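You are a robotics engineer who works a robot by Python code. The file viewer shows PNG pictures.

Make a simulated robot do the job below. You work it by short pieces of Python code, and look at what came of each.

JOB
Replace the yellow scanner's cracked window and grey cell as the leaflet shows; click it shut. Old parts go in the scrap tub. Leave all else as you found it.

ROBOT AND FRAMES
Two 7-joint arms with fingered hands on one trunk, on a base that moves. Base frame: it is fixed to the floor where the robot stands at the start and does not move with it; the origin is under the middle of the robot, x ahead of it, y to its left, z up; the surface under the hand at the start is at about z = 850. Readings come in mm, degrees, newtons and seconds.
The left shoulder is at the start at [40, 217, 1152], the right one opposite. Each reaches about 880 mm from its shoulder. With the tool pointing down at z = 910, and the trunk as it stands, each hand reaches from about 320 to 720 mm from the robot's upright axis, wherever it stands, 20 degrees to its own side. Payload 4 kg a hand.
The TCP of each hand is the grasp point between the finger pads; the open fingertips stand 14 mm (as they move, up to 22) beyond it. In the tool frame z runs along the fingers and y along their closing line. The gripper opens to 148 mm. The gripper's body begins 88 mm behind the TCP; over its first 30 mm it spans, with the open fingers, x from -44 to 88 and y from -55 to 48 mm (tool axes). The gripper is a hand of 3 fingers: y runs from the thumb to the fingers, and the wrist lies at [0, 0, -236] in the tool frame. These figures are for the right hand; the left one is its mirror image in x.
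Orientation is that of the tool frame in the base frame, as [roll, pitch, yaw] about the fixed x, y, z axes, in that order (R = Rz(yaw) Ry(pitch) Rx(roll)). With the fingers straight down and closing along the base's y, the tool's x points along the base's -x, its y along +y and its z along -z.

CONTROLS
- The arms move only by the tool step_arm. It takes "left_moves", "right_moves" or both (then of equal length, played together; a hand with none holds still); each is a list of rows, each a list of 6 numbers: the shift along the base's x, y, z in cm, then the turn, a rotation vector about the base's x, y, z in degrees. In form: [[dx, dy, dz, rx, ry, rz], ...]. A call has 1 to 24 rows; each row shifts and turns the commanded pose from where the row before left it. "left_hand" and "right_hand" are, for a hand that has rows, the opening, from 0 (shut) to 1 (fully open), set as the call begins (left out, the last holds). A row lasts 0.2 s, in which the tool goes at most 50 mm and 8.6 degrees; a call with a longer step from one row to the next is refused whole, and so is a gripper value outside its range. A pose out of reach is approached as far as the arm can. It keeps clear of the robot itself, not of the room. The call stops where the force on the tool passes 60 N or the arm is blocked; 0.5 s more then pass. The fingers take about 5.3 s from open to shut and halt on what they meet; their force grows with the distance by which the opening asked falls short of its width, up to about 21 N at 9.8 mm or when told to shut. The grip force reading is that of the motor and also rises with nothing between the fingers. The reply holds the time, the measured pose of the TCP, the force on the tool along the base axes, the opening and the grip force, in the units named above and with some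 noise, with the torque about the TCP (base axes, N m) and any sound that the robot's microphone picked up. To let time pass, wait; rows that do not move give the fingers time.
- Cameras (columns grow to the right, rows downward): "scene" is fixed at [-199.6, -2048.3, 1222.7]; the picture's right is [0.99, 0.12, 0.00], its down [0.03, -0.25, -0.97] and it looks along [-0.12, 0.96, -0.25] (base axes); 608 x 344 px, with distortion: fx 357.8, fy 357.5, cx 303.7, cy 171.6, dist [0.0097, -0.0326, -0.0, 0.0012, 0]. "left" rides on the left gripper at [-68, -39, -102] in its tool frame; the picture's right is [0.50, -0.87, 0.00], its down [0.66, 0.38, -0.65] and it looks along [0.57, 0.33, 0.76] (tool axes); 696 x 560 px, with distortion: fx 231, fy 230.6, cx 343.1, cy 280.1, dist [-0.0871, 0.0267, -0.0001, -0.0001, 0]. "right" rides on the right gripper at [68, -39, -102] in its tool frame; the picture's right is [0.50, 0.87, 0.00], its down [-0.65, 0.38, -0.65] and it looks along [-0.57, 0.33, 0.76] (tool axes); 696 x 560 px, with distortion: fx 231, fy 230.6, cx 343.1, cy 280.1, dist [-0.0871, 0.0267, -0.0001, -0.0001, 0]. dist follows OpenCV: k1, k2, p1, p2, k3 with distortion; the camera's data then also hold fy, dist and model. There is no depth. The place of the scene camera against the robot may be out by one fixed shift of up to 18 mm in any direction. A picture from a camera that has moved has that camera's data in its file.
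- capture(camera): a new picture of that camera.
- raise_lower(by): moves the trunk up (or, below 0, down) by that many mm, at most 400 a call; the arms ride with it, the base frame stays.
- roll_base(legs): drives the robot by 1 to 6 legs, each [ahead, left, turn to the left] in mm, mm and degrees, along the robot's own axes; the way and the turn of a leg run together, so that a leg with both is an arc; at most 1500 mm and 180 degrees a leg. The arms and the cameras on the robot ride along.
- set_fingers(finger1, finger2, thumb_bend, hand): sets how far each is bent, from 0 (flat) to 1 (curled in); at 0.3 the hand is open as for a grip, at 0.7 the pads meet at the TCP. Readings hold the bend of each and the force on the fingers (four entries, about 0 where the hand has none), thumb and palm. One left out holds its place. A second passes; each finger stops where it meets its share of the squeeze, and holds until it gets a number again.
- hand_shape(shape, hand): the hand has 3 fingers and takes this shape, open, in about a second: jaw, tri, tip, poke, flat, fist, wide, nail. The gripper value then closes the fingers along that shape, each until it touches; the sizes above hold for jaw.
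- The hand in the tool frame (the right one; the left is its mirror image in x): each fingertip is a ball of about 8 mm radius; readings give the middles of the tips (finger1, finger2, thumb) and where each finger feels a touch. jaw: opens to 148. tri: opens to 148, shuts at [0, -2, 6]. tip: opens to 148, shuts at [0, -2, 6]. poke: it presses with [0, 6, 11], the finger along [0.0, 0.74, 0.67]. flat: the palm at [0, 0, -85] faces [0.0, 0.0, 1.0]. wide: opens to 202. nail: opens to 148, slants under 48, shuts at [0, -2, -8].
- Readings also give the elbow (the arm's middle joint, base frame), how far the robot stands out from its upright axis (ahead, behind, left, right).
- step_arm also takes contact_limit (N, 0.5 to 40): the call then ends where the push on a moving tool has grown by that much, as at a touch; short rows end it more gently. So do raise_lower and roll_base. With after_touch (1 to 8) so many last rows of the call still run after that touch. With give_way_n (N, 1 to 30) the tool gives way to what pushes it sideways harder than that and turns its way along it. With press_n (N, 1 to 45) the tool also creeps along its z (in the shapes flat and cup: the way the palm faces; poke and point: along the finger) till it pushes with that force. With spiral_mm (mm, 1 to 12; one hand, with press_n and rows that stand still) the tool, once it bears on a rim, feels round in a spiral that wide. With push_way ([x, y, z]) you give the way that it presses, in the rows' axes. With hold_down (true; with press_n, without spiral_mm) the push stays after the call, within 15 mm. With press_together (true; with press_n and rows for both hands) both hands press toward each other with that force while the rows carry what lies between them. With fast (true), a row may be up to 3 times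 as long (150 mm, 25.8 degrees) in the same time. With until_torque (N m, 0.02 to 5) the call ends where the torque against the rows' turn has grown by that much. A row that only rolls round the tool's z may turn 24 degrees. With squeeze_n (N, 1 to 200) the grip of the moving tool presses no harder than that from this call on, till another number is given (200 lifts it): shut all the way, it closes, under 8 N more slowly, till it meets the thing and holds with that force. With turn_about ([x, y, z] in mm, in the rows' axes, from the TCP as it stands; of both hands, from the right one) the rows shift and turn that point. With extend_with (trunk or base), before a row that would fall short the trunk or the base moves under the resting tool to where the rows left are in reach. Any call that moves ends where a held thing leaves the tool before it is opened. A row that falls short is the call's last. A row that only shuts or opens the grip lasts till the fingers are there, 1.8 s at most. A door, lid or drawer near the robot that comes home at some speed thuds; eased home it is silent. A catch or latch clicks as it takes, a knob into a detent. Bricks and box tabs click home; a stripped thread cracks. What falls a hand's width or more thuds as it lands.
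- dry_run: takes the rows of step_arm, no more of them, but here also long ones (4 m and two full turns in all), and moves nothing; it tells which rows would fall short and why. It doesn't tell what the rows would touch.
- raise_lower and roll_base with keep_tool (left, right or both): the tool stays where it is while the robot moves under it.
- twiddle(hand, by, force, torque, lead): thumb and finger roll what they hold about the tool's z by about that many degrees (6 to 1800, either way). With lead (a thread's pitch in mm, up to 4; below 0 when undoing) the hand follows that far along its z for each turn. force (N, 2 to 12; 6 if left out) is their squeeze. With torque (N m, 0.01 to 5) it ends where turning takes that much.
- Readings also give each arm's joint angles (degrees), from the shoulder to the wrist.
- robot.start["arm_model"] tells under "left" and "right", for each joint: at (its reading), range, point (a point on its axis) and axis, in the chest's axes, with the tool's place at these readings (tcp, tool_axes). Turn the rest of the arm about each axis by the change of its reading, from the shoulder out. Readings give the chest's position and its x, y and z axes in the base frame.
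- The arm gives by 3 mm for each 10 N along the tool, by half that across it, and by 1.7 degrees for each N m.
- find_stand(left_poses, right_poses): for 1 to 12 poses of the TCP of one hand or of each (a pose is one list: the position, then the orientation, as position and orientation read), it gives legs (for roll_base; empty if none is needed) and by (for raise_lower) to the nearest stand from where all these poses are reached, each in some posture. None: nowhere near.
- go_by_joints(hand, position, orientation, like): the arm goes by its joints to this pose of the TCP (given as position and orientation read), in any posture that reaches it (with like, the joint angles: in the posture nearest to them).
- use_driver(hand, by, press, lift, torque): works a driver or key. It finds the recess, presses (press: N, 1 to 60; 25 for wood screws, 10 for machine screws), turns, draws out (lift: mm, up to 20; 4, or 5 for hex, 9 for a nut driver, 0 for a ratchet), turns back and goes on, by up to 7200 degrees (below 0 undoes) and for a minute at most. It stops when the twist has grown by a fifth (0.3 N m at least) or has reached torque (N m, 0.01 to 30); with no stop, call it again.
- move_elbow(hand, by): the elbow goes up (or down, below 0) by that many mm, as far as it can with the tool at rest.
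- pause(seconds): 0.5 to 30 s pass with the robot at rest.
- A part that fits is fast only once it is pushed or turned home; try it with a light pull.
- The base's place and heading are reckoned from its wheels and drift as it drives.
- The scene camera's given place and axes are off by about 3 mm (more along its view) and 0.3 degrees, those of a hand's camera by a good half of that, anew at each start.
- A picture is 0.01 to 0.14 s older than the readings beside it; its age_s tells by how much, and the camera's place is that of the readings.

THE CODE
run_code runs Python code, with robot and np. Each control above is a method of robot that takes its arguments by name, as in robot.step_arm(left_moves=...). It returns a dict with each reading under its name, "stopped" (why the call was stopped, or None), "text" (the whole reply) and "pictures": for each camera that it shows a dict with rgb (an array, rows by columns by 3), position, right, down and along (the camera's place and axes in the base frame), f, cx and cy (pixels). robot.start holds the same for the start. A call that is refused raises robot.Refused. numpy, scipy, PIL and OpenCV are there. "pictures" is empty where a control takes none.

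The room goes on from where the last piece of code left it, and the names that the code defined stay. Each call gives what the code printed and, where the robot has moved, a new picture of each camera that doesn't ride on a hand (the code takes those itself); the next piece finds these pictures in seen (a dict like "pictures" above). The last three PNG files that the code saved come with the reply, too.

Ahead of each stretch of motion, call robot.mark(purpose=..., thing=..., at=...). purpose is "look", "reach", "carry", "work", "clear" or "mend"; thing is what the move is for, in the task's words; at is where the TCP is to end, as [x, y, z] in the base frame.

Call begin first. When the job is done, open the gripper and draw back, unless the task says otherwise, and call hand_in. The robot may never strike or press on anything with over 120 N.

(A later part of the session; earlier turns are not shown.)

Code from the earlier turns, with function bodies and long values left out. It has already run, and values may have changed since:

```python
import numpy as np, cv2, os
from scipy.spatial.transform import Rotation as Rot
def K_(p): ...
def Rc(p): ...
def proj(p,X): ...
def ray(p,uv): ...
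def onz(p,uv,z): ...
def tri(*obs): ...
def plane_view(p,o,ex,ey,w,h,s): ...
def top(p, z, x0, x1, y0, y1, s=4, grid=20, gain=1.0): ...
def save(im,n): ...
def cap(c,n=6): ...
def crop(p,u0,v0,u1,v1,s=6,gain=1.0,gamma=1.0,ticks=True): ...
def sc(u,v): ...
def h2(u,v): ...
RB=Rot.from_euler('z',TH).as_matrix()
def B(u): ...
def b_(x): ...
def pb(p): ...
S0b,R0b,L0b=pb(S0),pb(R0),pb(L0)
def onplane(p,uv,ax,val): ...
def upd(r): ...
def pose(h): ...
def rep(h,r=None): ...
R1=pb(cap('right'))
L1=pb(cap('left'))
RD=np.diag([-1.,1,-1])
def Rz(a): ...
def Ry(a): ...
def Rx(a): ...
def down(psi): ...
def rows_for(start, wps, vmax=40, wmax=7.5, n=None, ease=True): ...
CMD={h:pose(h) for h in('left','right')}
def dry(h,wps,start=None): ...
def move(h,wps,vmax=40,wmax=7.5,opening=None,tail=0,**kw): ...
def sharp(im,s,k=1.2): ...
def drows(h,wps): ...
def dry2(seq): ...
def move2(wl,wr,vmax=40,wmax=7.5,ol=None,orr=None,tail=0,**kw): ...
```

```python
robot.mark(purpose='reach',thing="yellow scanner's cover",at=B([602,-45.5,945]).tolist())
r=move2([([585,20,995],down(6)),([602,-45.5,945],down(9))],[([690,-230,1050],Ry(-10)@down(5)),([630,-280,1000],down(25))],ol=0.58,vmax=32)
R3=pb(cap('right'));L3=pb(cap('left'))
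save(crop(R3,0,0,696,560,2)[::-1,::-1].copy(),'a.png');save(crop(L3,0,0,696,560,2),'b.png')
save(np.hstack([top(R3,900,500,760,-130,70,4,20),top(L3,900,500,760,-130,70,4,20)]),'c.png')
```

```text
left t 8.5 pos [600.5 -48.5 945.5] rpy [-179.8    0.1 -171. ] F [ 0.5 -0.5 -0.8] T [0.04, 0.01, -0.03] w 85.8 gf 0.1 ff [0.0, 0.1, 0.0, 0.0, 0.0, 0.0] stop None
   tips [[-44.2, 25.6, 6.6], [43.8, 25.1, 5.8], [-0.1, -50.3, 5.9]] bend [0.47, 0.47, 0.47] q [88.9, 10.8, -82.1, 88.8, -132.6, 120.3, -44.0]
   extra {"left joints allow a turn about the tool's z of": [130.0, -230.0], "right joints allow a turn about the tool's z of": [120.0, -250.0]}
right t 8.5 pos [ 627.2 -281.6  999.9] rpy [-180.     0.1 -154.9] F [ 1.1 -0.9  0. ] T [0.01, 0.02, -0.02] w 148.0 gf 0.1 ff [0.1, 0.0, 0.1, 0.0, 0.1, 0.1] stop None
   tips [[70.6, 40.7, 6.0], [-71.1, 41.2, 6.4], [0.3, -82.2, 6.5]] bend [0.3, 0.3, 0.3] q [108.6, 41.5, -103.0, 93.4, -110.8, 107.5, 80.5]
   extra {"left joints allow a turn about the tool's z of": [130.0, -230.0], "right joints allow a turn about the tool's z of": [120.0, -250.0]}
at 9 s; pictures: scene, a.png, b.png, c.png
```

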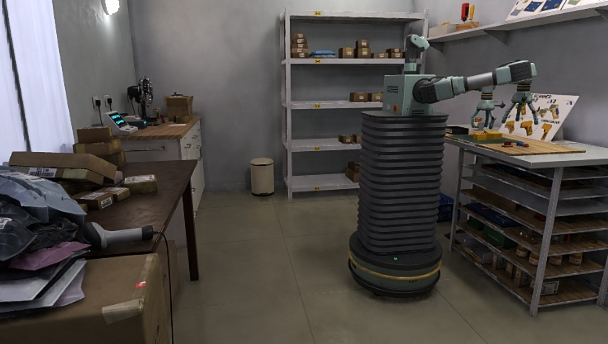

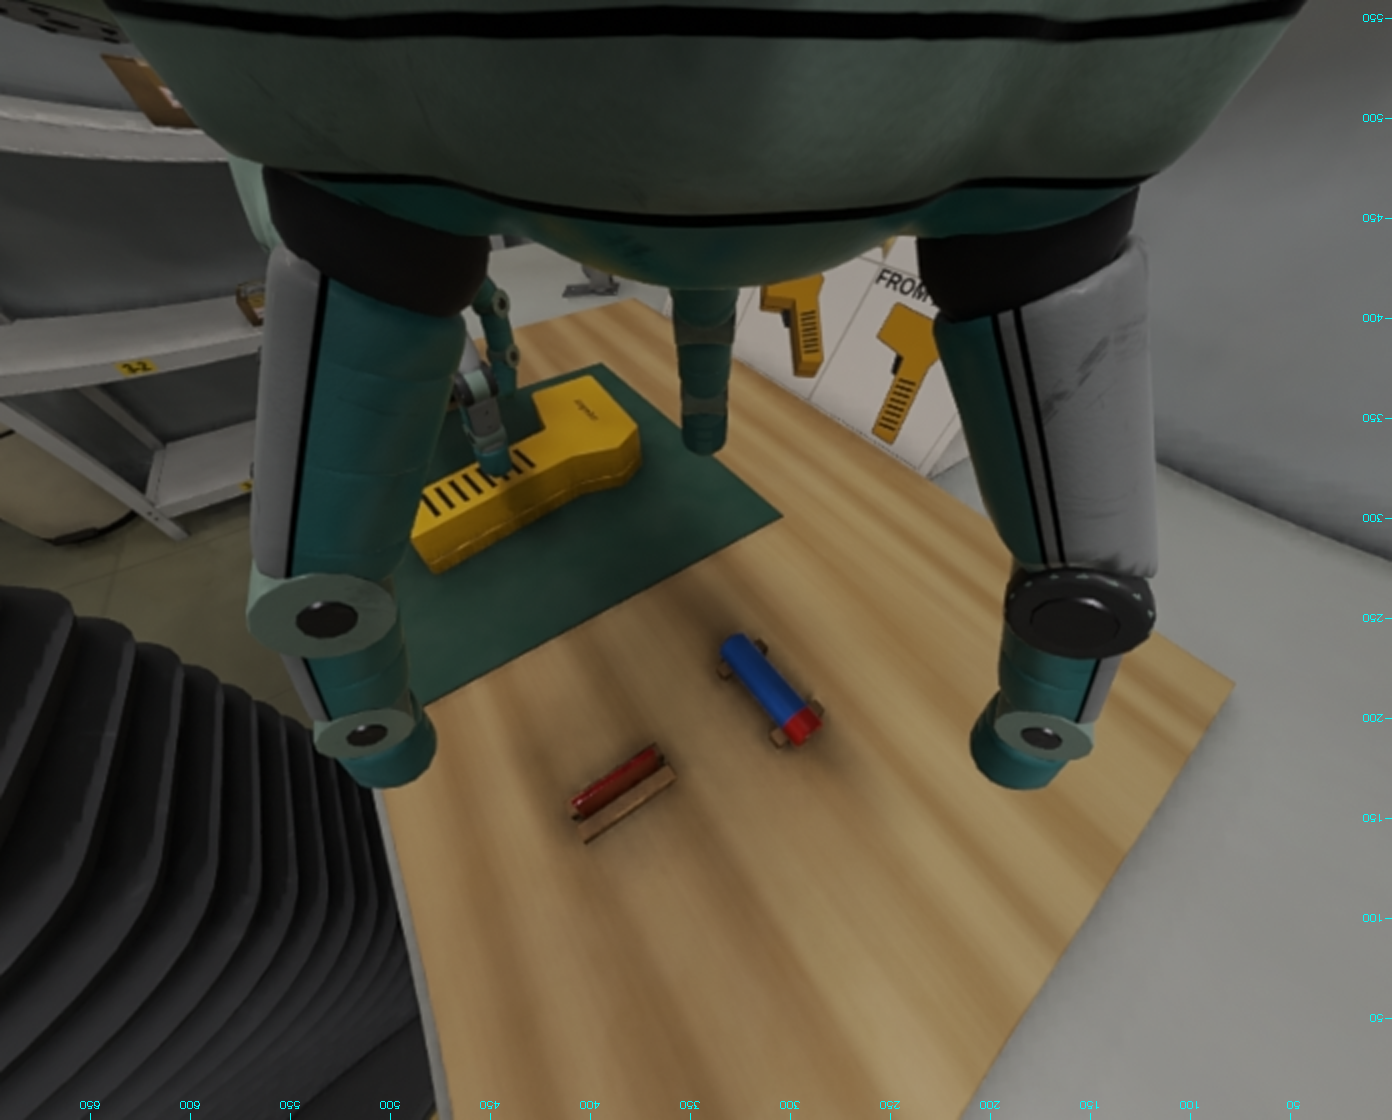

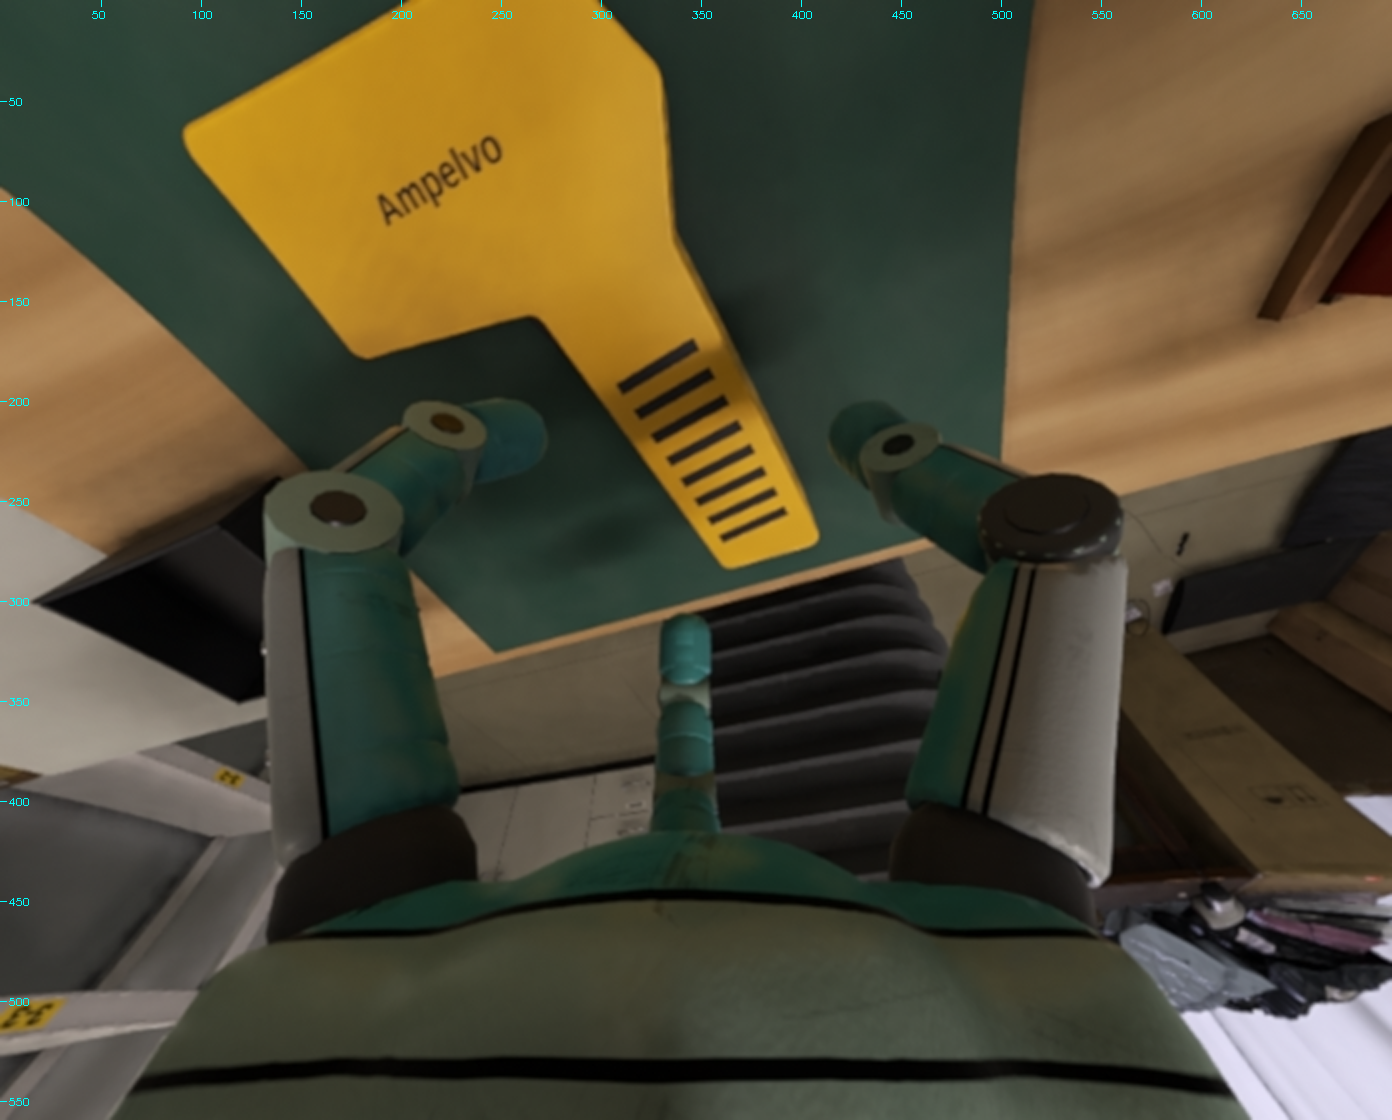

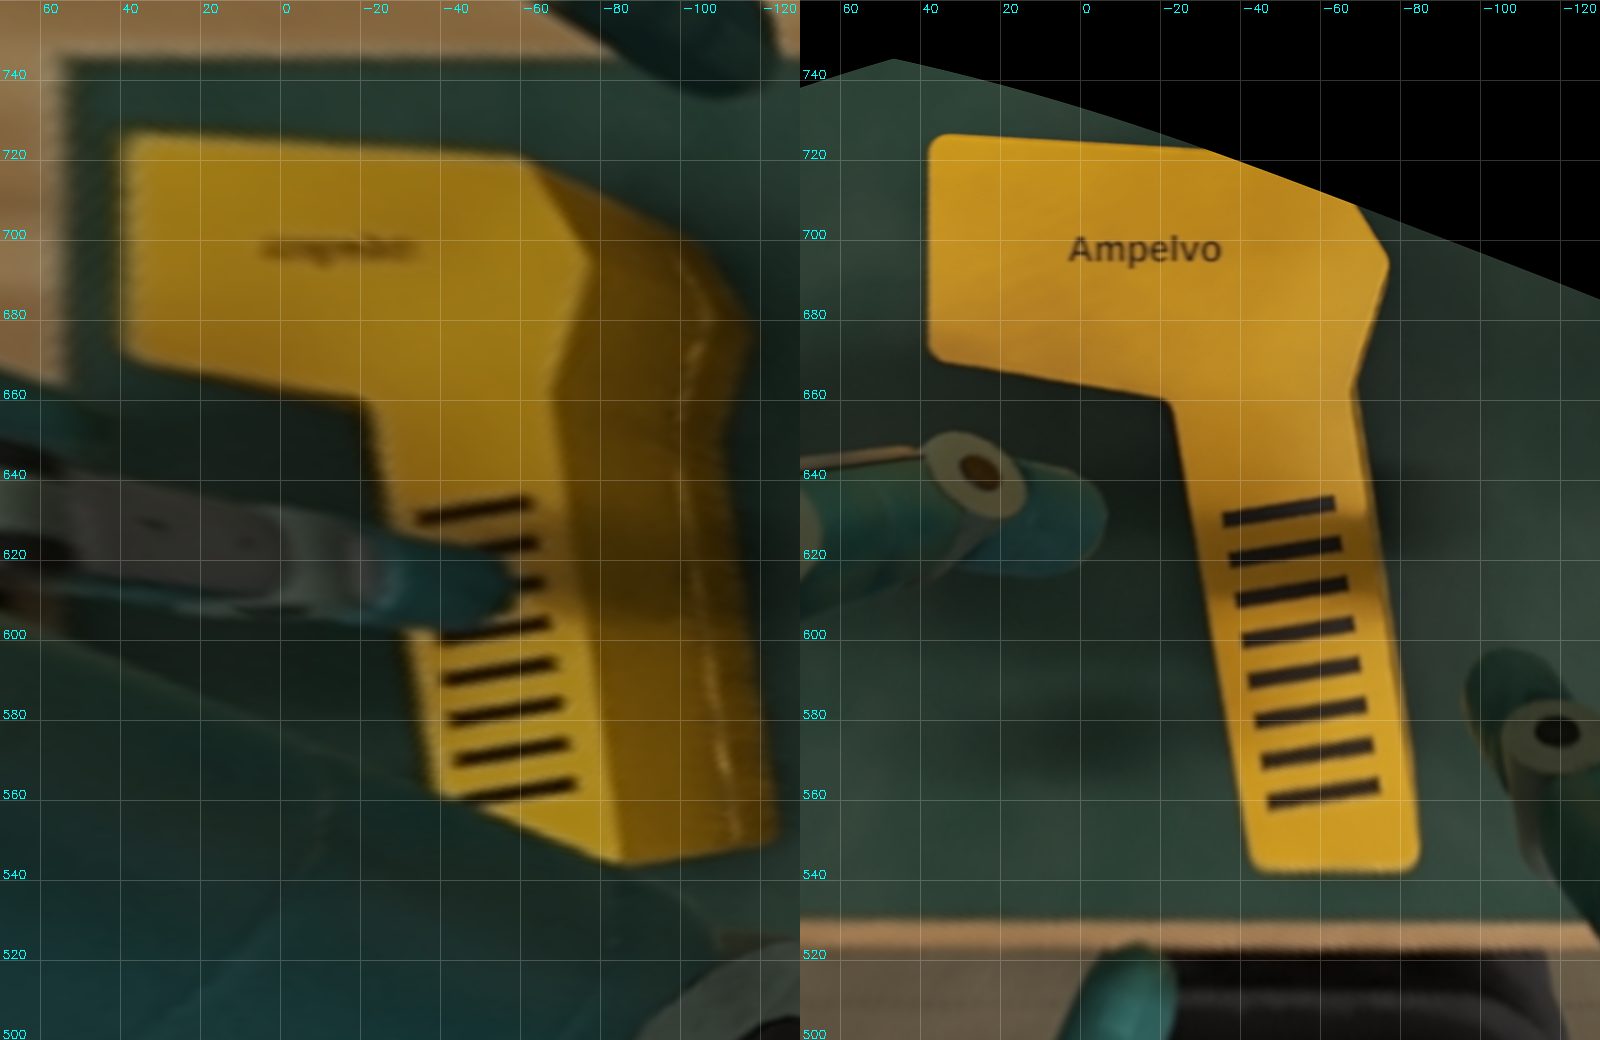

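```python
print(r['text'])
for i in range(3):
    q=robot.capture(camera='left'); print(q['text'][:600]); print(b_(q['pictures']['left']['position']))
CAMT={'left':np.array([-68,-39,-102.]),'right':np.array([68,-39,-102.])}
for h,p,p0 in(('left',L3,L0b),('right',R3,R0b)):
    P_,R_=pose(h); print(h,R_.T@(p['position']-P_))
    P0=b_(robot.start[h+'_position']);R0_=RB.T@Rot.from_euler('xyz',robot.start[h+'_orientation'],degrees=True).as_matrix(); print(R0_.T@(p0['position']-P0))
```

```text
time_s: 8.5
left_position: [588.4, 129.2, 945.5]
left_orientation: [-179.8, 0.1, -154.0]
left_force: [0.6, -0.3, -0.8]
left_wrist_torque: [0.04, 0.02, -0.03]
left_grip_width: 85.8
left_finger_force: 0.1
left_shape: jaw
left_bend: [0.47, 0.47, 0.47]
left_finger forces: [0.0, 0.1, 0.0, 0.0, 0.0, 0.0]
left_fingertips: [[-44.2, 25.6, 6.6], [43.8, 25.1, 5.8], [-0.1, -50.3, 5.9]]
left_joint angles: [88.9, 10.8, -82.1, 88.8, -132.6, 120.3, -44.0]
left_elbow: [421.4, 358.2, 1151.0]
right_position: [682.1, -85.9, 999.9]
right_orientation: [-180.0, 0.1, -137.9]
right_force: [1.3, -0.5, 0.0]
right_wrist_torque: [0.0, 0.02, -0.02]
right_grip_width: 148.0
right_finger_force: 0.1
right_shape: jaw
right_bend: [0.3, 0.3, 0.3]
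right_finger forces: [0.1, 0.0, 0.1, 0.0, 0.1, 0.1]
right_fingertips: [[70.6, 40.7, 6.0], [-71.1, 41.2, 6.4], [0.3, -82.2, 6.5]]
right_joint angles: [108.6, 41.5, -103.0, 93.4, -110.8, 107.5, 80.5]
right_elbow: [543.0, -330.0, 1238.3]
left joints allow a turn about the tool's z of: [130.0, -230.0]
right joints allow a turn about the tool's z of: [120.0, -250.0]
trunk travel left (down, up): [-322.0, 183.0]
robot x, y, heading: [110.2, -7.5, 16.7]
stands out: [598.0, 276.0, 317.0, 512.0]
chest position: [114.1, -3.0, 1149.5]
chest axes: [[0.958, 0.2868, -0.005], [-0.2868, 0.958, 0.0012], [0.0051, 0.0003, 1.0]]
taken
[ 673.1  -75.  1048.6]
taken
[ 673.1  -75.  1048.6]
taken
[ 673.1  -75.  1048.6]
left [ -67.8  -37.9 -102.9]
[ -66.1  -37.2 -102.4]
right [  66.9  -40.9 -101.9]
[  67.   -38.6 -100.1]
at 9 s; pictures: none, as the robot has not moved
```

```python
CAMT={'left':np.array([-67.55,-39,-102.]),'right':np.array([67.55,-39,-102.])}
def camaxes(h):
    s=1 if h=='right' else -1; e=np.radians(40.8)
    al=np.array([-s*np.sin(e)*np.cos(np.pi/6),np.sin(e)*.5,np.cos(e)]); rt=np.array([.5,s*np.cos(np.pi/6),0]); return np.array([rt,np.cross(al,rt),al])
def tool_of(h,p):
    R=Rc(p).T@camaxes(h); return p['position']-R@CAMT[h],R
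def cpose(h): return tool_of(h,pb(robot.capture(camera=h)['pictures'][h]))
def show(h):
    p,R=cpose(h); print(h,'cam-derived',np.round(p,2).tolist(),'lean/yaw',np.round(Rot.from_matrix(R@RD.T).as_euler('zyx',degrees=True),2).tolist(),'cmd',CMD[h][0]); return p,R
def sync(h): CMD[h]=cpose(h)
for h in('left','right'): show(h); sync(h)
G_COVER=([602.5,-44.3,894],down(9))
robot.mark(purpose='reach',thing="yellow scanner's cover",at=B(G_COVER[0]).tolist())
r=move('left',[([602.5,-44.3,922],down(9)),G_COVER],vmax=15,contact_limit=5)
show('left')
L4=pb(cap('left'));R4=pb(cap('right'))
save(crop(L4,0,0,696,560,2),'a.png');save(crop(R4,360,260,510,390,7,1.4)[::-1,::-1].copy(),'b.png')
save(np.hstack([top(L3,900,500,760,-130,70,4,20),top(L4,900,500,760,-130,70,4,20)]),'c.png')
```

```text
left cam-derived [600.24, -47.36, 946.53] lean/yaw [8.94, 0.04, -0.24] cmd [602.  -45.5 945. ]
right cam-derived [628.67, -282.93, 999.92] lean/yaw [24.9, -0.04, 0.16] cmd [ 630. -280. 1000.]
left t 11.1 pos [603.2 -44.8 893.4] rpy [ 179.6    0.1 -171. ] F [ 0.1  0.5 -0.3] T [-0.03, -0.02, 0.03] w 85.8 gf 0.0 ff [0.0, 0.0, 0.0, 0.0, 0.0, 0.0] stop None
   tips [[-44.2, 25.6, 6.6], [43.8, 25.1, 5.8], [-0.1, -50.3, 5.9]] bend [0.47, 0.47, 0.47] q [82.9, 10.8, -83.3, 88.4, -136.9, 117.3, -43.3]
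   extra {"left joints allow a turn about the tool's z of": [140.0, -230.0]}
left cam-derived [601.12, -44.0, 893.5] lean/yaw [9.02, 0.13, 0.48] cmd [602.5 -44.3 894. ]
at 11 s; pictures: scene, a.png, b.png, c.png
```

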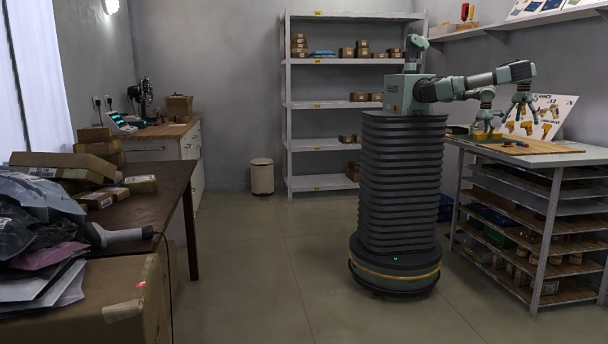

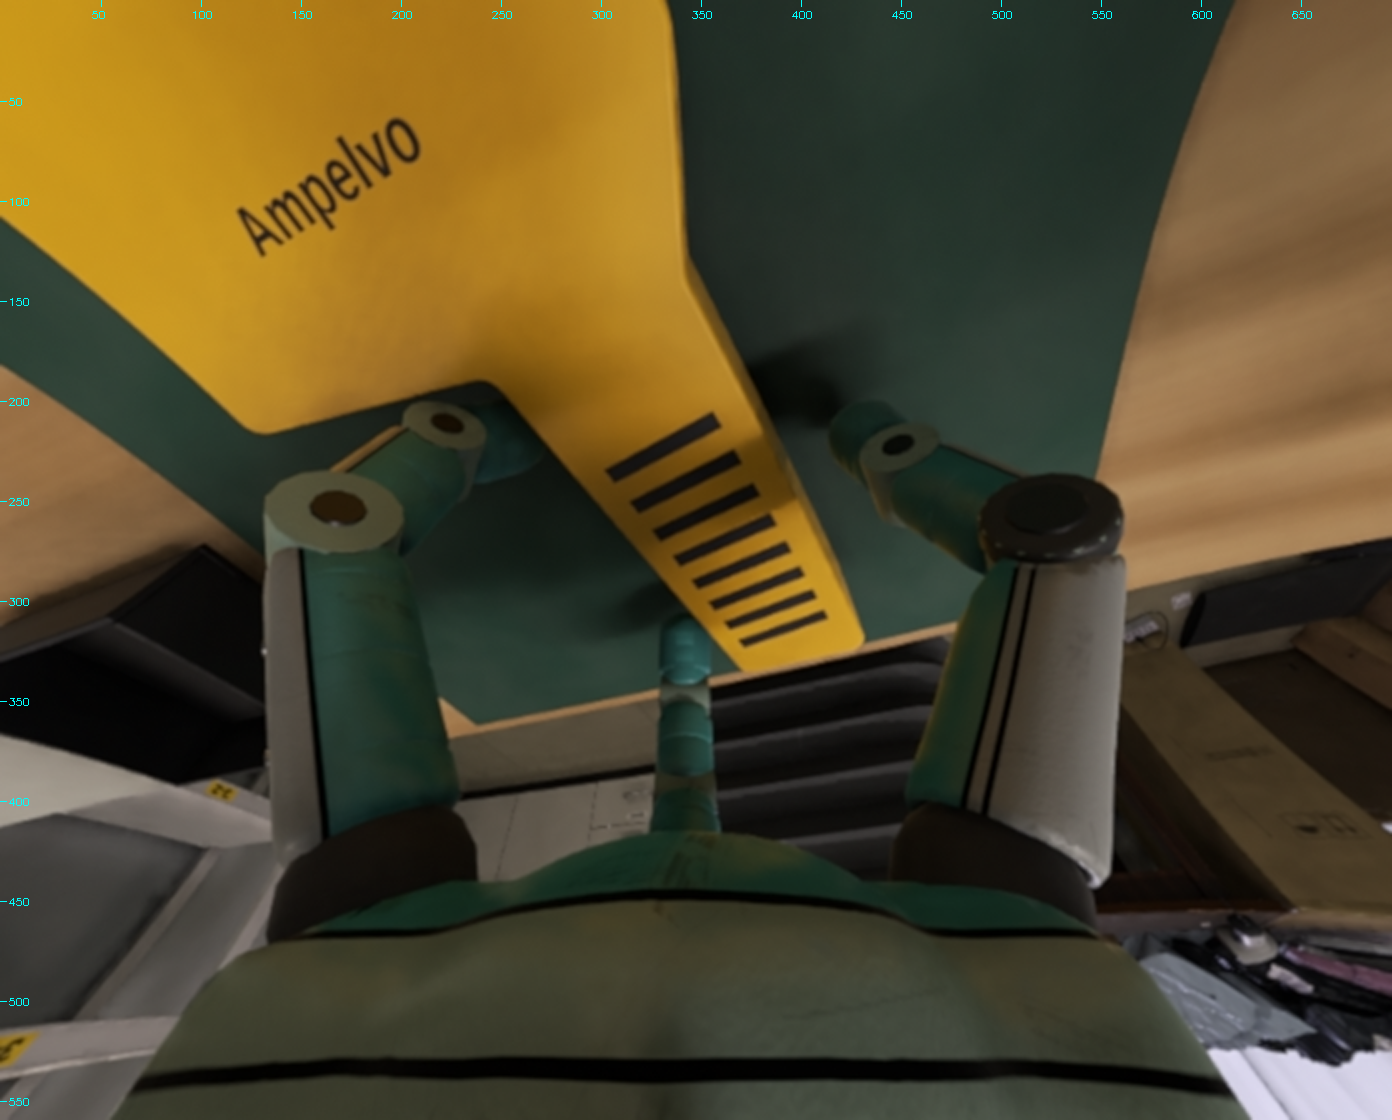

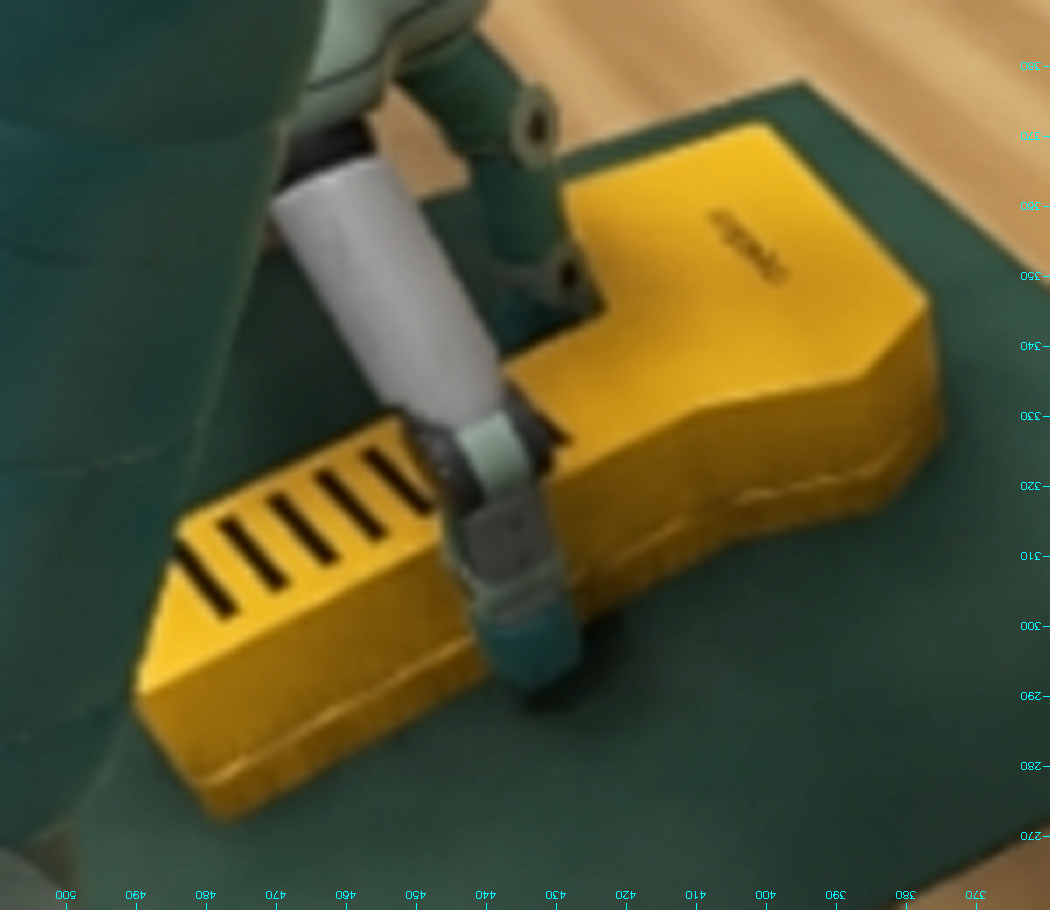

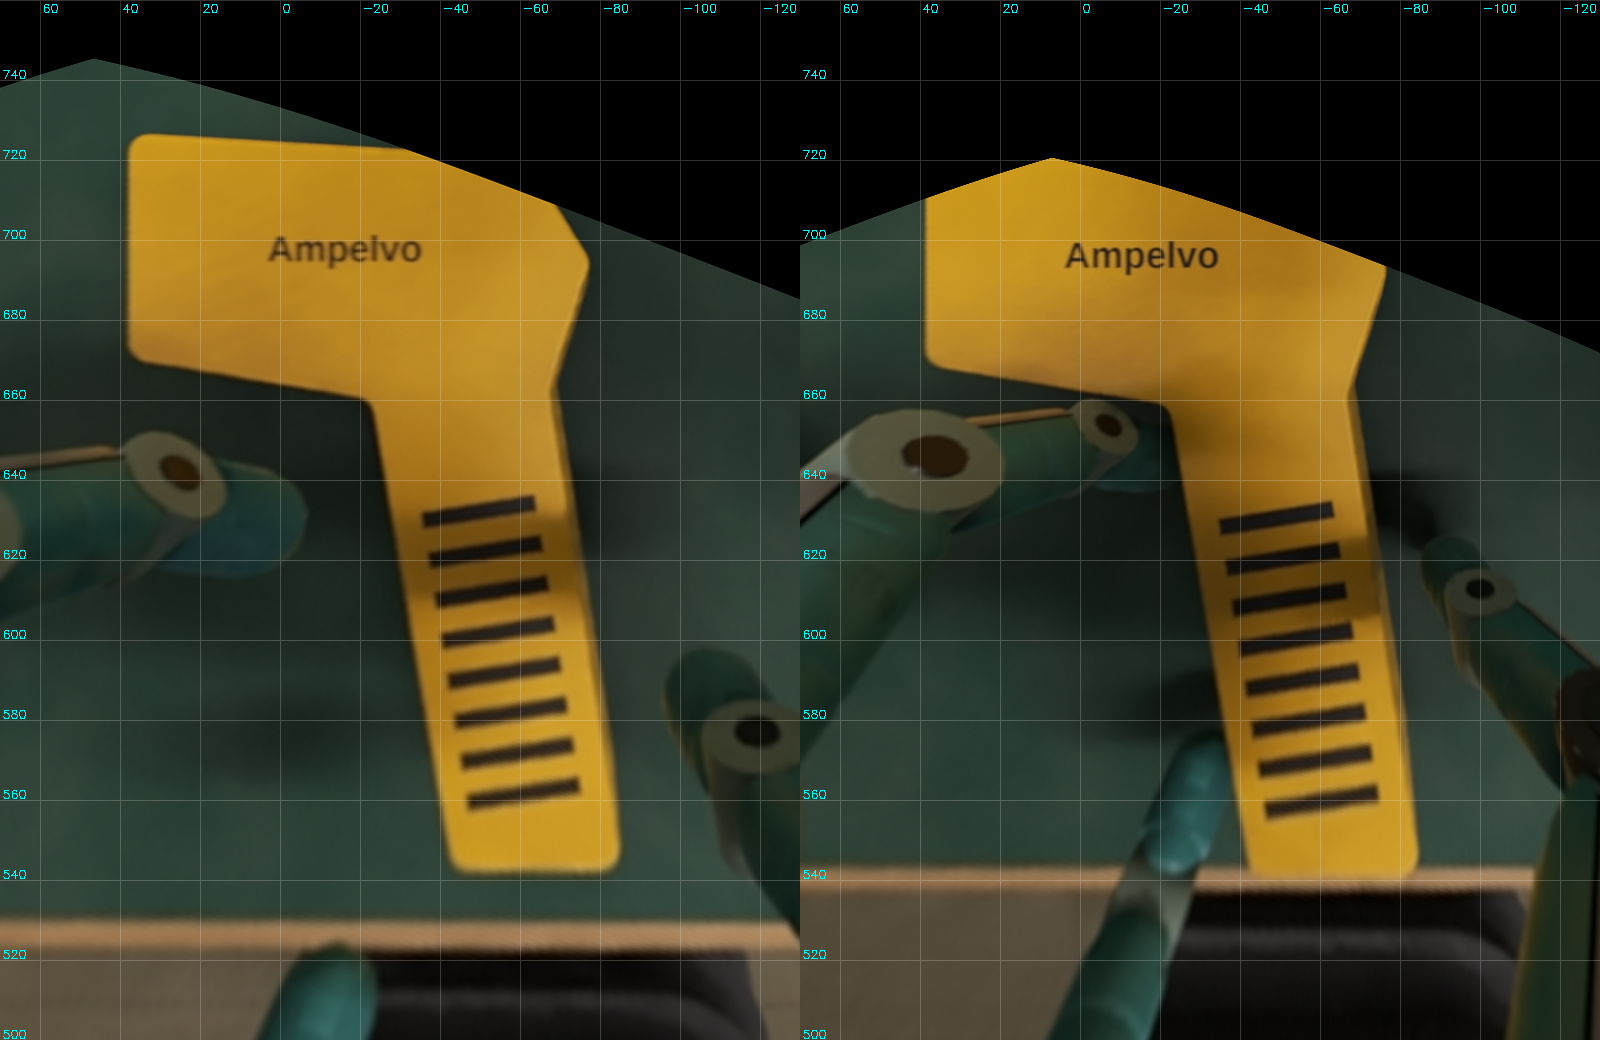

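```python
def grip(h,o,n=1,**kw):
    r=upd(robot.step_arm(**{h+'_moves':[[0]*6]*n,h+'_hand':o},**kw)); rep(h,r); return r
robot.mark(purpose='reach',thing="yellow scanner's cover",at=B(G_COVER[0]).tolist())
r=grip('left',0.0,3)
show('left')
L5=pb(cap('left'));R5=pb(cap('right'))
save(crop(L5,0,0,696,560,2),'a.png');save(crop(R5,360,260,510,390,7,1.4)[::-1,::-1].copy(),'b.png')
print(L4['position'],L5['position'],R3['position'],R4['position'],R5['position'])
```

```text
left t 16.0 pos [603.  -45.  893.1] rpy [ 179.7    0.2 -171.1] F [ 0.3 -0.2 -0.2] T [-0.04, -0.01, -0.01] w 44.6 gf 21.6 ff [22.2, 0.0, 0.1, 0.0, 19.2, 0.1] stop None
   tips [[4.9, 10.4, 3.1], [14.6, 7.7, 0.0], [-0.4, -44.7, 6.4]] bend [0.73, 0.68, 0.5] q [82.8, 10.9, -83.2, 88.5, -137.0, 117.3, -43.3]
   extra {'left_mean force': [0.06, 0.26, 0.18], 'left_touch': [[4.5, 5.5, 3.1], None, [2.3, -40.4, 5.0]], 'right_mean force': [-0.02, -0.04, 0.11], "left joints allow a turn about the tool's z of": [140.0, -230.0]}
left cam-derived [601.0, -44.21, 893.29] lean/yaw [8.96, 0.07, 0.4] cmd [602.5 -44.3 894. ]
[674.2 -72.8 995.1] [673.9 -72.9 995. ] [ 583.7 -347.  1101.7] [ 584.  -346.9 1101.7] [ 584.  -346.8 1101.7]
at 16 s; pictures: scene, a.png, b.png
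```

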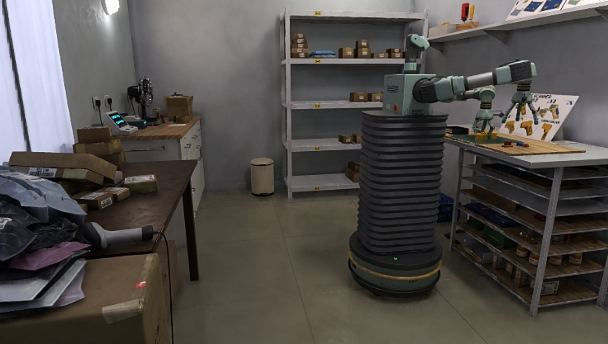

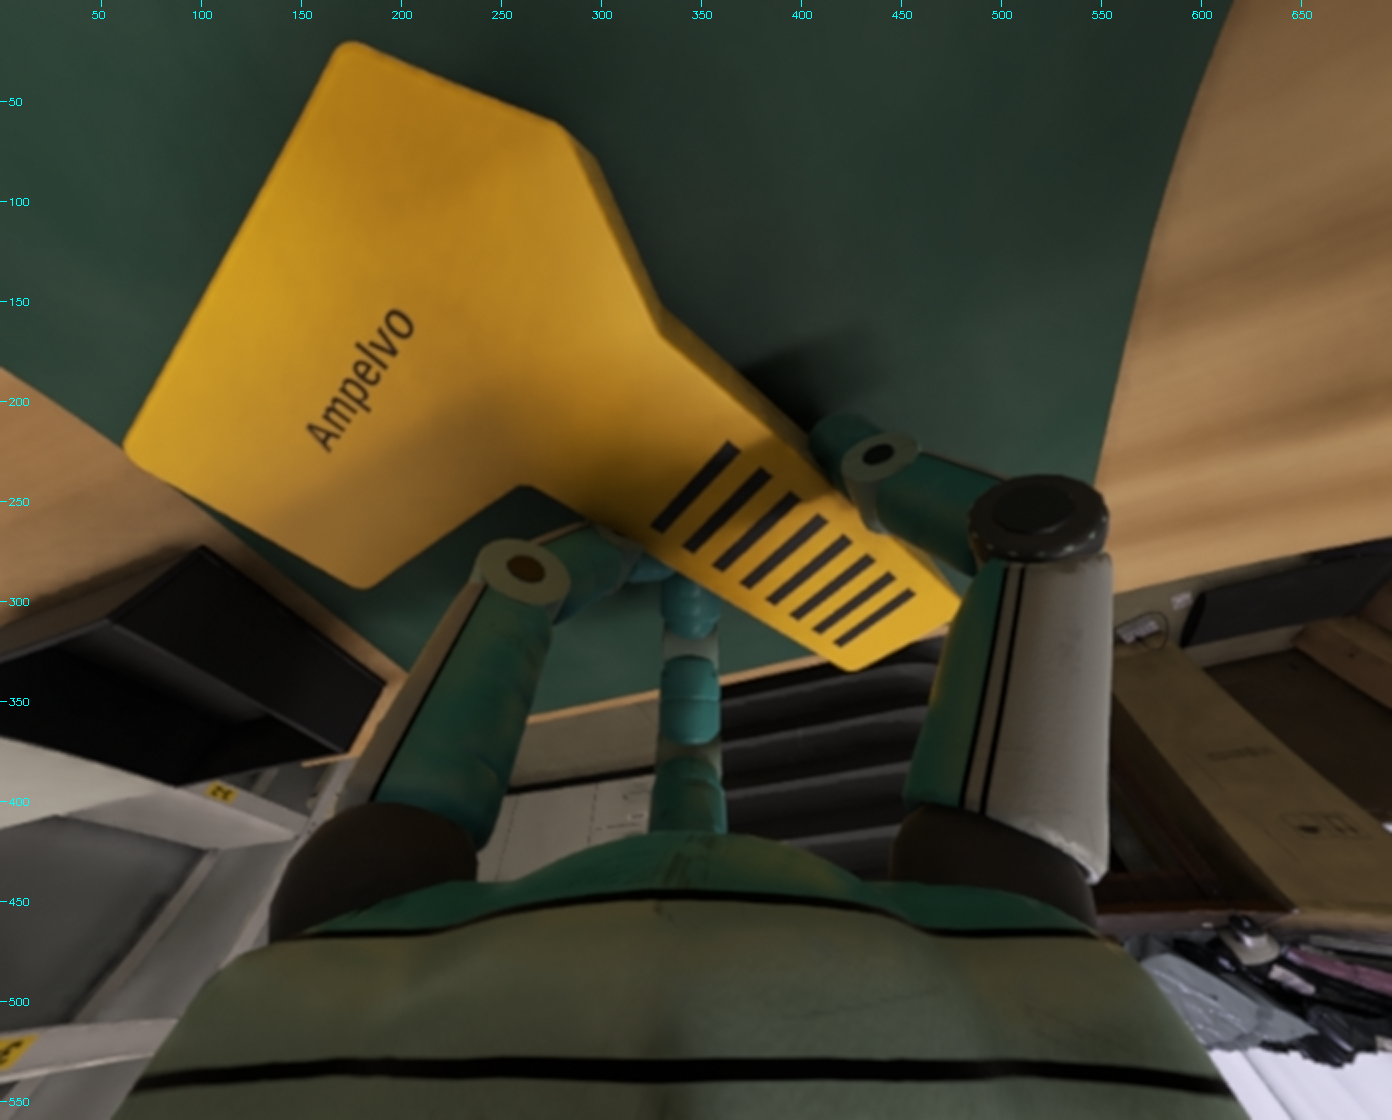

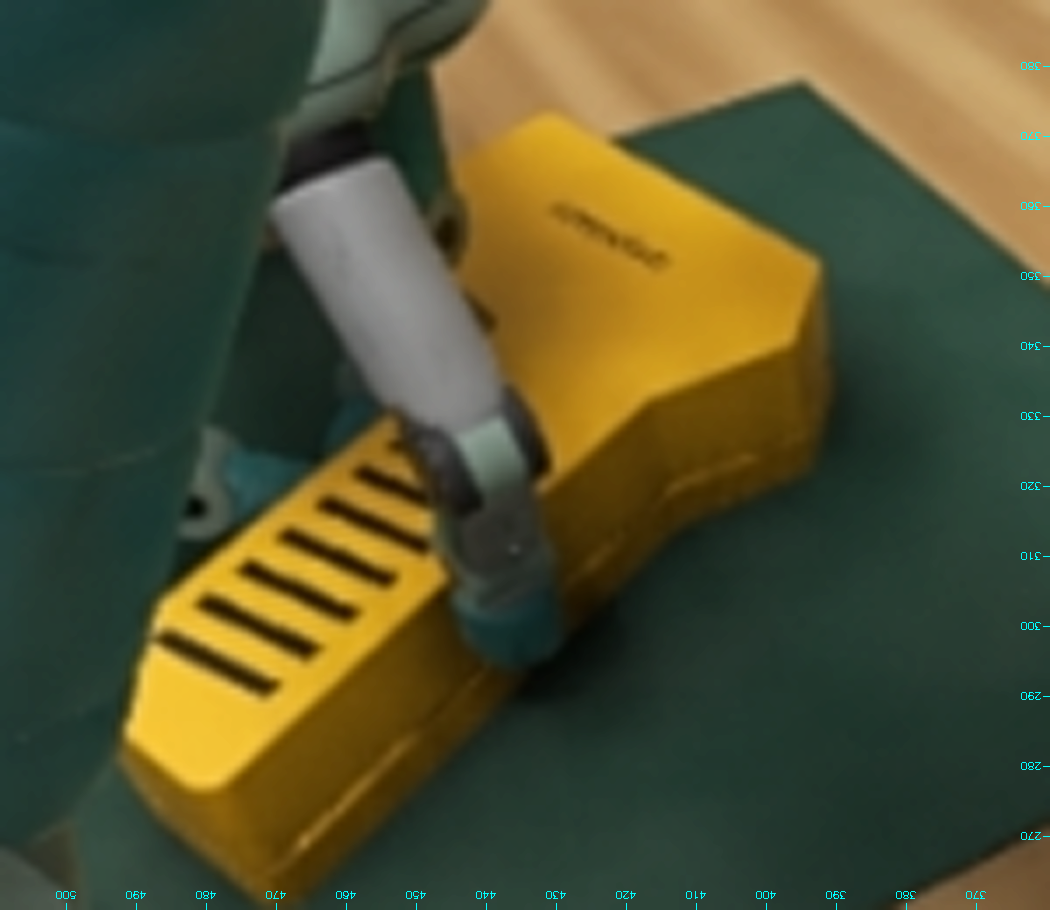

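```python
print(r['text'])
save(np.hstack([top(L4,900,500,760,-130,90,3.6,20),top(L5,900,500,760,-130,90,3.6,20)]),'a.png')
def stripes(p,z,box=(520,680,-130,40),s=8,thr=0.55):
    x0,x1,y0,y1=box
    im=top(p,z,x0,x1,y0,y1,s,0).astype(np.float32)
    Y=im[...,0]-im[...,2]
    bg=cv2.morphologyEx(Y,cv2.MORPH_CLOSE,cv2.getStructuringElement(cv2.MORPH_ELLIPSE,(7*s+1,7*s+1)))
    m=((Y<thr*bg)&(bg>35)).astype(np.uint8)
    n,lab,st,c=cv2.connectedComponentsWithStats(m)
    out=[]
    for i in range(1,n):
        a=st[i,4]/s/s
        if 70<a<170:
            ys,xs=np.nonzero(lab==i); pts=np.c_[x1-ys/s,y1-xs/s]; w,v=np.linalg.eigh(np.cov(pts.T))
            if 25<np.sqrt(12*w[1])<31: out.append(np.r_[pts.mean(0),np.sqrt(12*w[1]),np.degrees(np.arctan(v[1,0]/v[0,0]))])
    return np.array(out)
np.set_printoptions(precision=2)
for nm,p in(('R0',R0b),('R1',R1),('L3',L3),('L4',L4),('L5',L5)):
    o=stripes(p,900); d=o[0,:2]-o[-1,:2]
    print(nm,len(o),o.mean(0),np.linalg.norm(d),np.degrees(np.arctan2(d[1],d[0])))
```

```text
time_s: 16.0
left_position: [589.8, 133.3, 893.1]
left_orientation: [179.7, 0.2, -154.1]
left_force: [0.3, -0.1, -0.2]
left_mean force: [0.06, 0.26, 0.18]
left_wrist_torque: [-0.04, -0.02, -0.01]
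left_grip_width: 44.6
left_finger_force: 21.6
left_shape: jaw
left_bend: [0.73, 0.68, 0.5]
left_finger forces: [22.2, 0.0, 0.1, 0.0, 19.2, 0.1]
left_fingertips: [[4.9, 10.4, 3.1], [14.6, 7.7, 0.0], [-0.4, -44.7, 6.4]]
left_touch: [[4.5, 5.5, 3.1], -, [2.3, -40.4, 5.0]]
left_joint angles: [82.8, 10.9, -83.2, 88.5, -137.0, 117.3, -43.3]
left_elbow: [421.6, 358.2, 1111.6]
right_position: [682.3, -85.7, 999.8]
right_orientation: [179.9, 0.1, -137.9]
right_force: [-0.1, 0.3, -0.1]
right_mean force: [-0.02, -0.04, 0.11]
right_wrist_torque: [0.02, -0.01, -0.05]
right_grip_width: 148.0
right_finger_force: 0.1
right_shape: jaw
right_bend: [0.3, 0.3, 0.3]
right_finger forces: [0.0, 0.0, 0.1, 0.0, 0.0, 0.1]
right_fingertips: [[70.6, 40.7, 6.0], [-71.1, 41.2, 6.4], [0.3, -82.2, 6.5]]
right_joint angles: [108.4, 41.5, -103.0, 93.5, -110.9, 107.3, 80.7]
right_elbow: [539.9, -333.1, 1237.8]
left joints allow a turn about the tool's z of: [140.0, -230.0]
trunk travel left (down, up): [-322.0, 183.0]
robot x, y, heading: [110.2, -7.5, 16.7]
stands out: [600.0, 276.0, 317.0, 512.0]
chest position: [114.3, -3.3, 1152.2]
chest axes: [[0.958, 0.2868, -0.0051], [-0.2868, 0.958, 0.0012], [0.0053, 0.0004, 1.0]]
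Traceback (most recent call last):
  File "code16", line 20, in <module>
    o=stripes(p,900); d=o[0,:2]-o[-1,:2]
                        ~^^^^^^
IndexError: too many indices for array: array is 1-dimensional, but 2 were indexed
at 16 s; pictures: a.png
```

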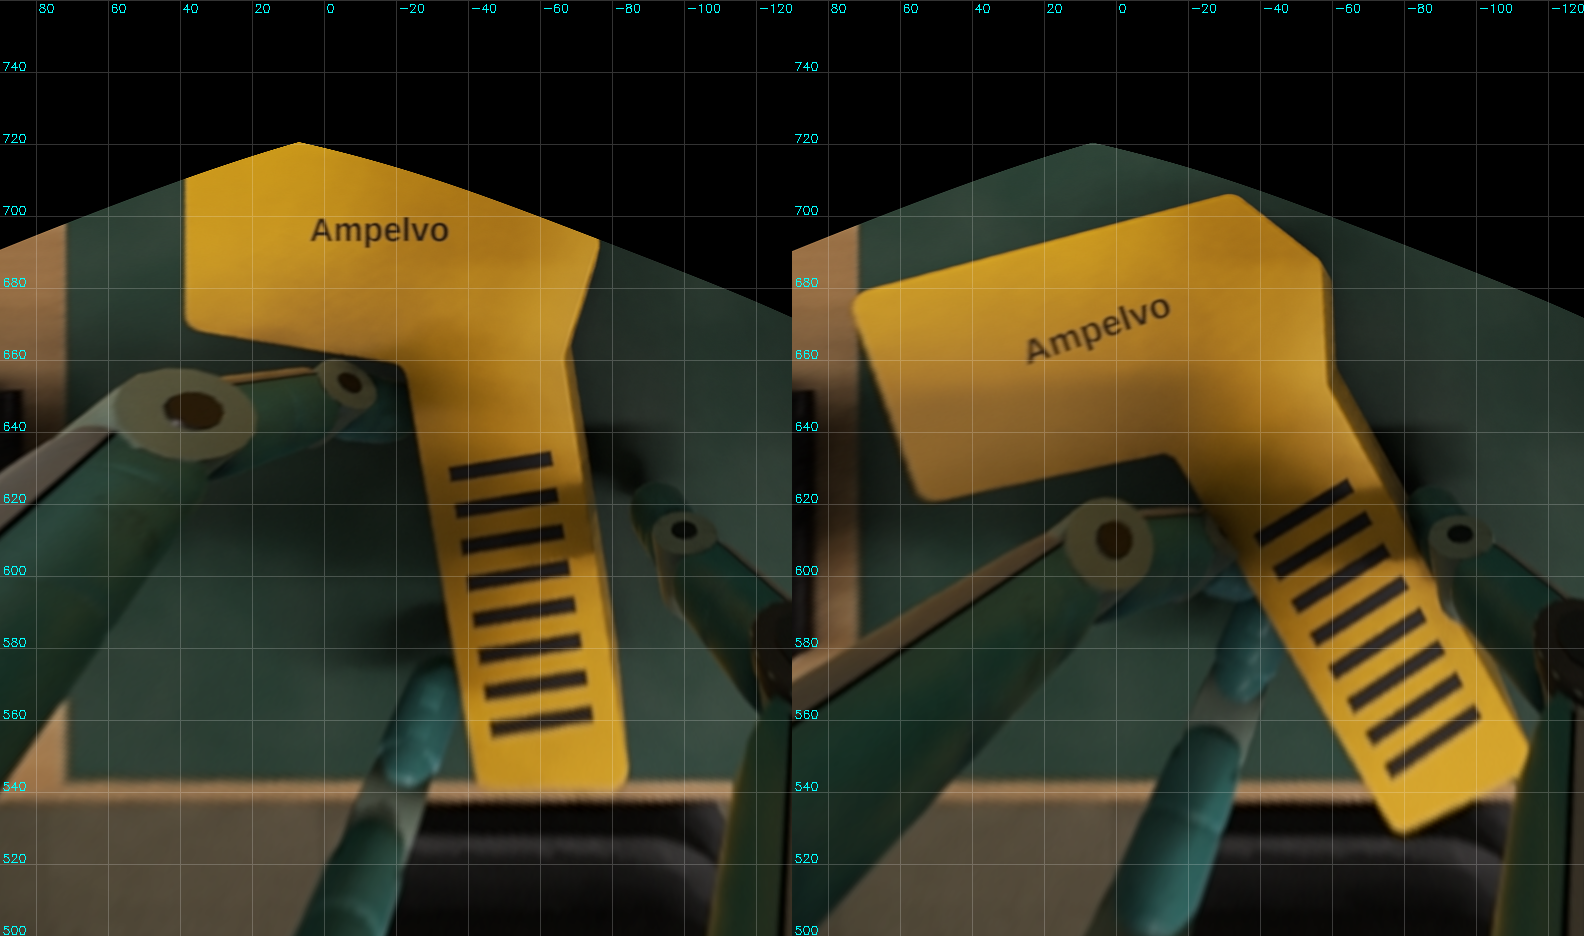

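```python
from scipy.optimize import least_squares
from scipy.ndimage import map_coordinates, gaussian_filter1d
def feat_y(p):
    f=p['rgb'].astype(np.float32); return f[...,0]-0.5*f[...,2]
def edge_pts(p,F,A,Bp,nrm,pol,rng=4,step=2.0,minc=4):
    # along the 3D segment A-Bp find the strongest edge across it; pol: sign of F's change along +nrm (0: any)
    n=max(2,int(np.linalg.norm(Bp-A)/step)); out=[]
    for t in (np.arange(n)+.5)/n:
        X=A+(Bp-A)*t; uv=proj(p,X)
        if not(rng<uv[0]<695-rng and rng<uv[1]<559-rng): continue
        tg=proj(p,X+(Bp-A)*1e-3)-uv; tg/=np.linalg.norm(tg); nn=np.array([-tg[1],tg[0]])
        if nn@(proj(p,X+nrm*.1)-uv)<0: nn=-nn
        s=np.arange(-rng,rng+.01,.25)
        pr=np.mean([map_coordinates(F,[uv[1]+s*nn[1]+k*tg[1],uv[0]+s*nn[0]+k*tg[0]],order=1,mode='nearest') for k in(-1,0,1)],0)
        g=gaussian_filter1d(pr,2.5,order=1,mode='nearest')*4; g=g*pol if pol else abs(g)
        i=g.argmax()
        if i in(0,len(s)-1) or g[i]<minc: continue
        d=s[i]+.25*.5*(g[i-1]-g[i+1])/(g[i-1]-2*g[i]+g[i+1])
        out.append((t,uv+d*nn,nn))
    return out
def fitline(P2):
    P2=np.array(P2); keep=np.ones(len(P2),bool)
    for i in range(4):
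        c=P2[keep].mean(0); d=np.linalg.svd(P2[keep]-c)[2][0]; e=abs((P2-c)@[-d[1],d[0]]); keep=e<max(.15,2.5*np.median(e))
    return c,d
def inter(l1,l2):
    t=np.linalg.solve(np.c_[l1[1],-l2[1]],l2[0]-l1[0]); return l1[0]+t[0]*l1[1]
def refine_poly(p,poly,z,pol,rng=4,m=4):
    F=feat_y(p); L=[]
    for i in range(len(poly)):
        A=np.r_[poly[i],z];Bp=np.r_[poly[(i+1)%len(poly)],z]; d=(Bp-A)/np.linalg.norm(Bp-A); nrm=np.array([d[1],-d[0],0])
        e=edge_pts(p,F,A+m*d,Bp-m*d,nrm,pol,rng,1.0)
        L.append(fitline([onz(p,x[1],z)[:2] for x in e]) if len(e)>6 else (A[:2],d[:2]))
    return np.array([inter(L[i-1],L[i]) for i in range(len(L))])
OUT=np.array([[726.7,38],[670,38],[660,-23],[542,-43],[542,-85.3],[662,-67.2],[694,-77.8],[721,-62]])
OUT=refine_poly(L3,OUT,900,-1,2.5); print(OUT)
o=stripes(L3,900,thr=.5); print(o)
```

```text
[[726.99  38.  ]
 [670.42  38.08]
 [660.24 -22.74]
 [542.32 -43.01]
 [542.23 -86.36]
 [660.8  -67.51]
 [694.58 -77.77]
 [721.08 -61.3 ]]
[[632.08 -49.61  27.49   8.95]
 [622.14 -51.34  27.67   8.76]
 [612.32 -53.03  27.5    8.73]
 [602.03 -54.48  27.38   8.98]
 [591.9  -55.98  27.31   9.  ]
 [581.85 -57.72  27.08   8.79]
 [571.78 -59.4   26.83   8.77]
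 [561.67 -60.94  26.74   8.85]]
at 16 s; pictures: none, as the robot has not moved
```

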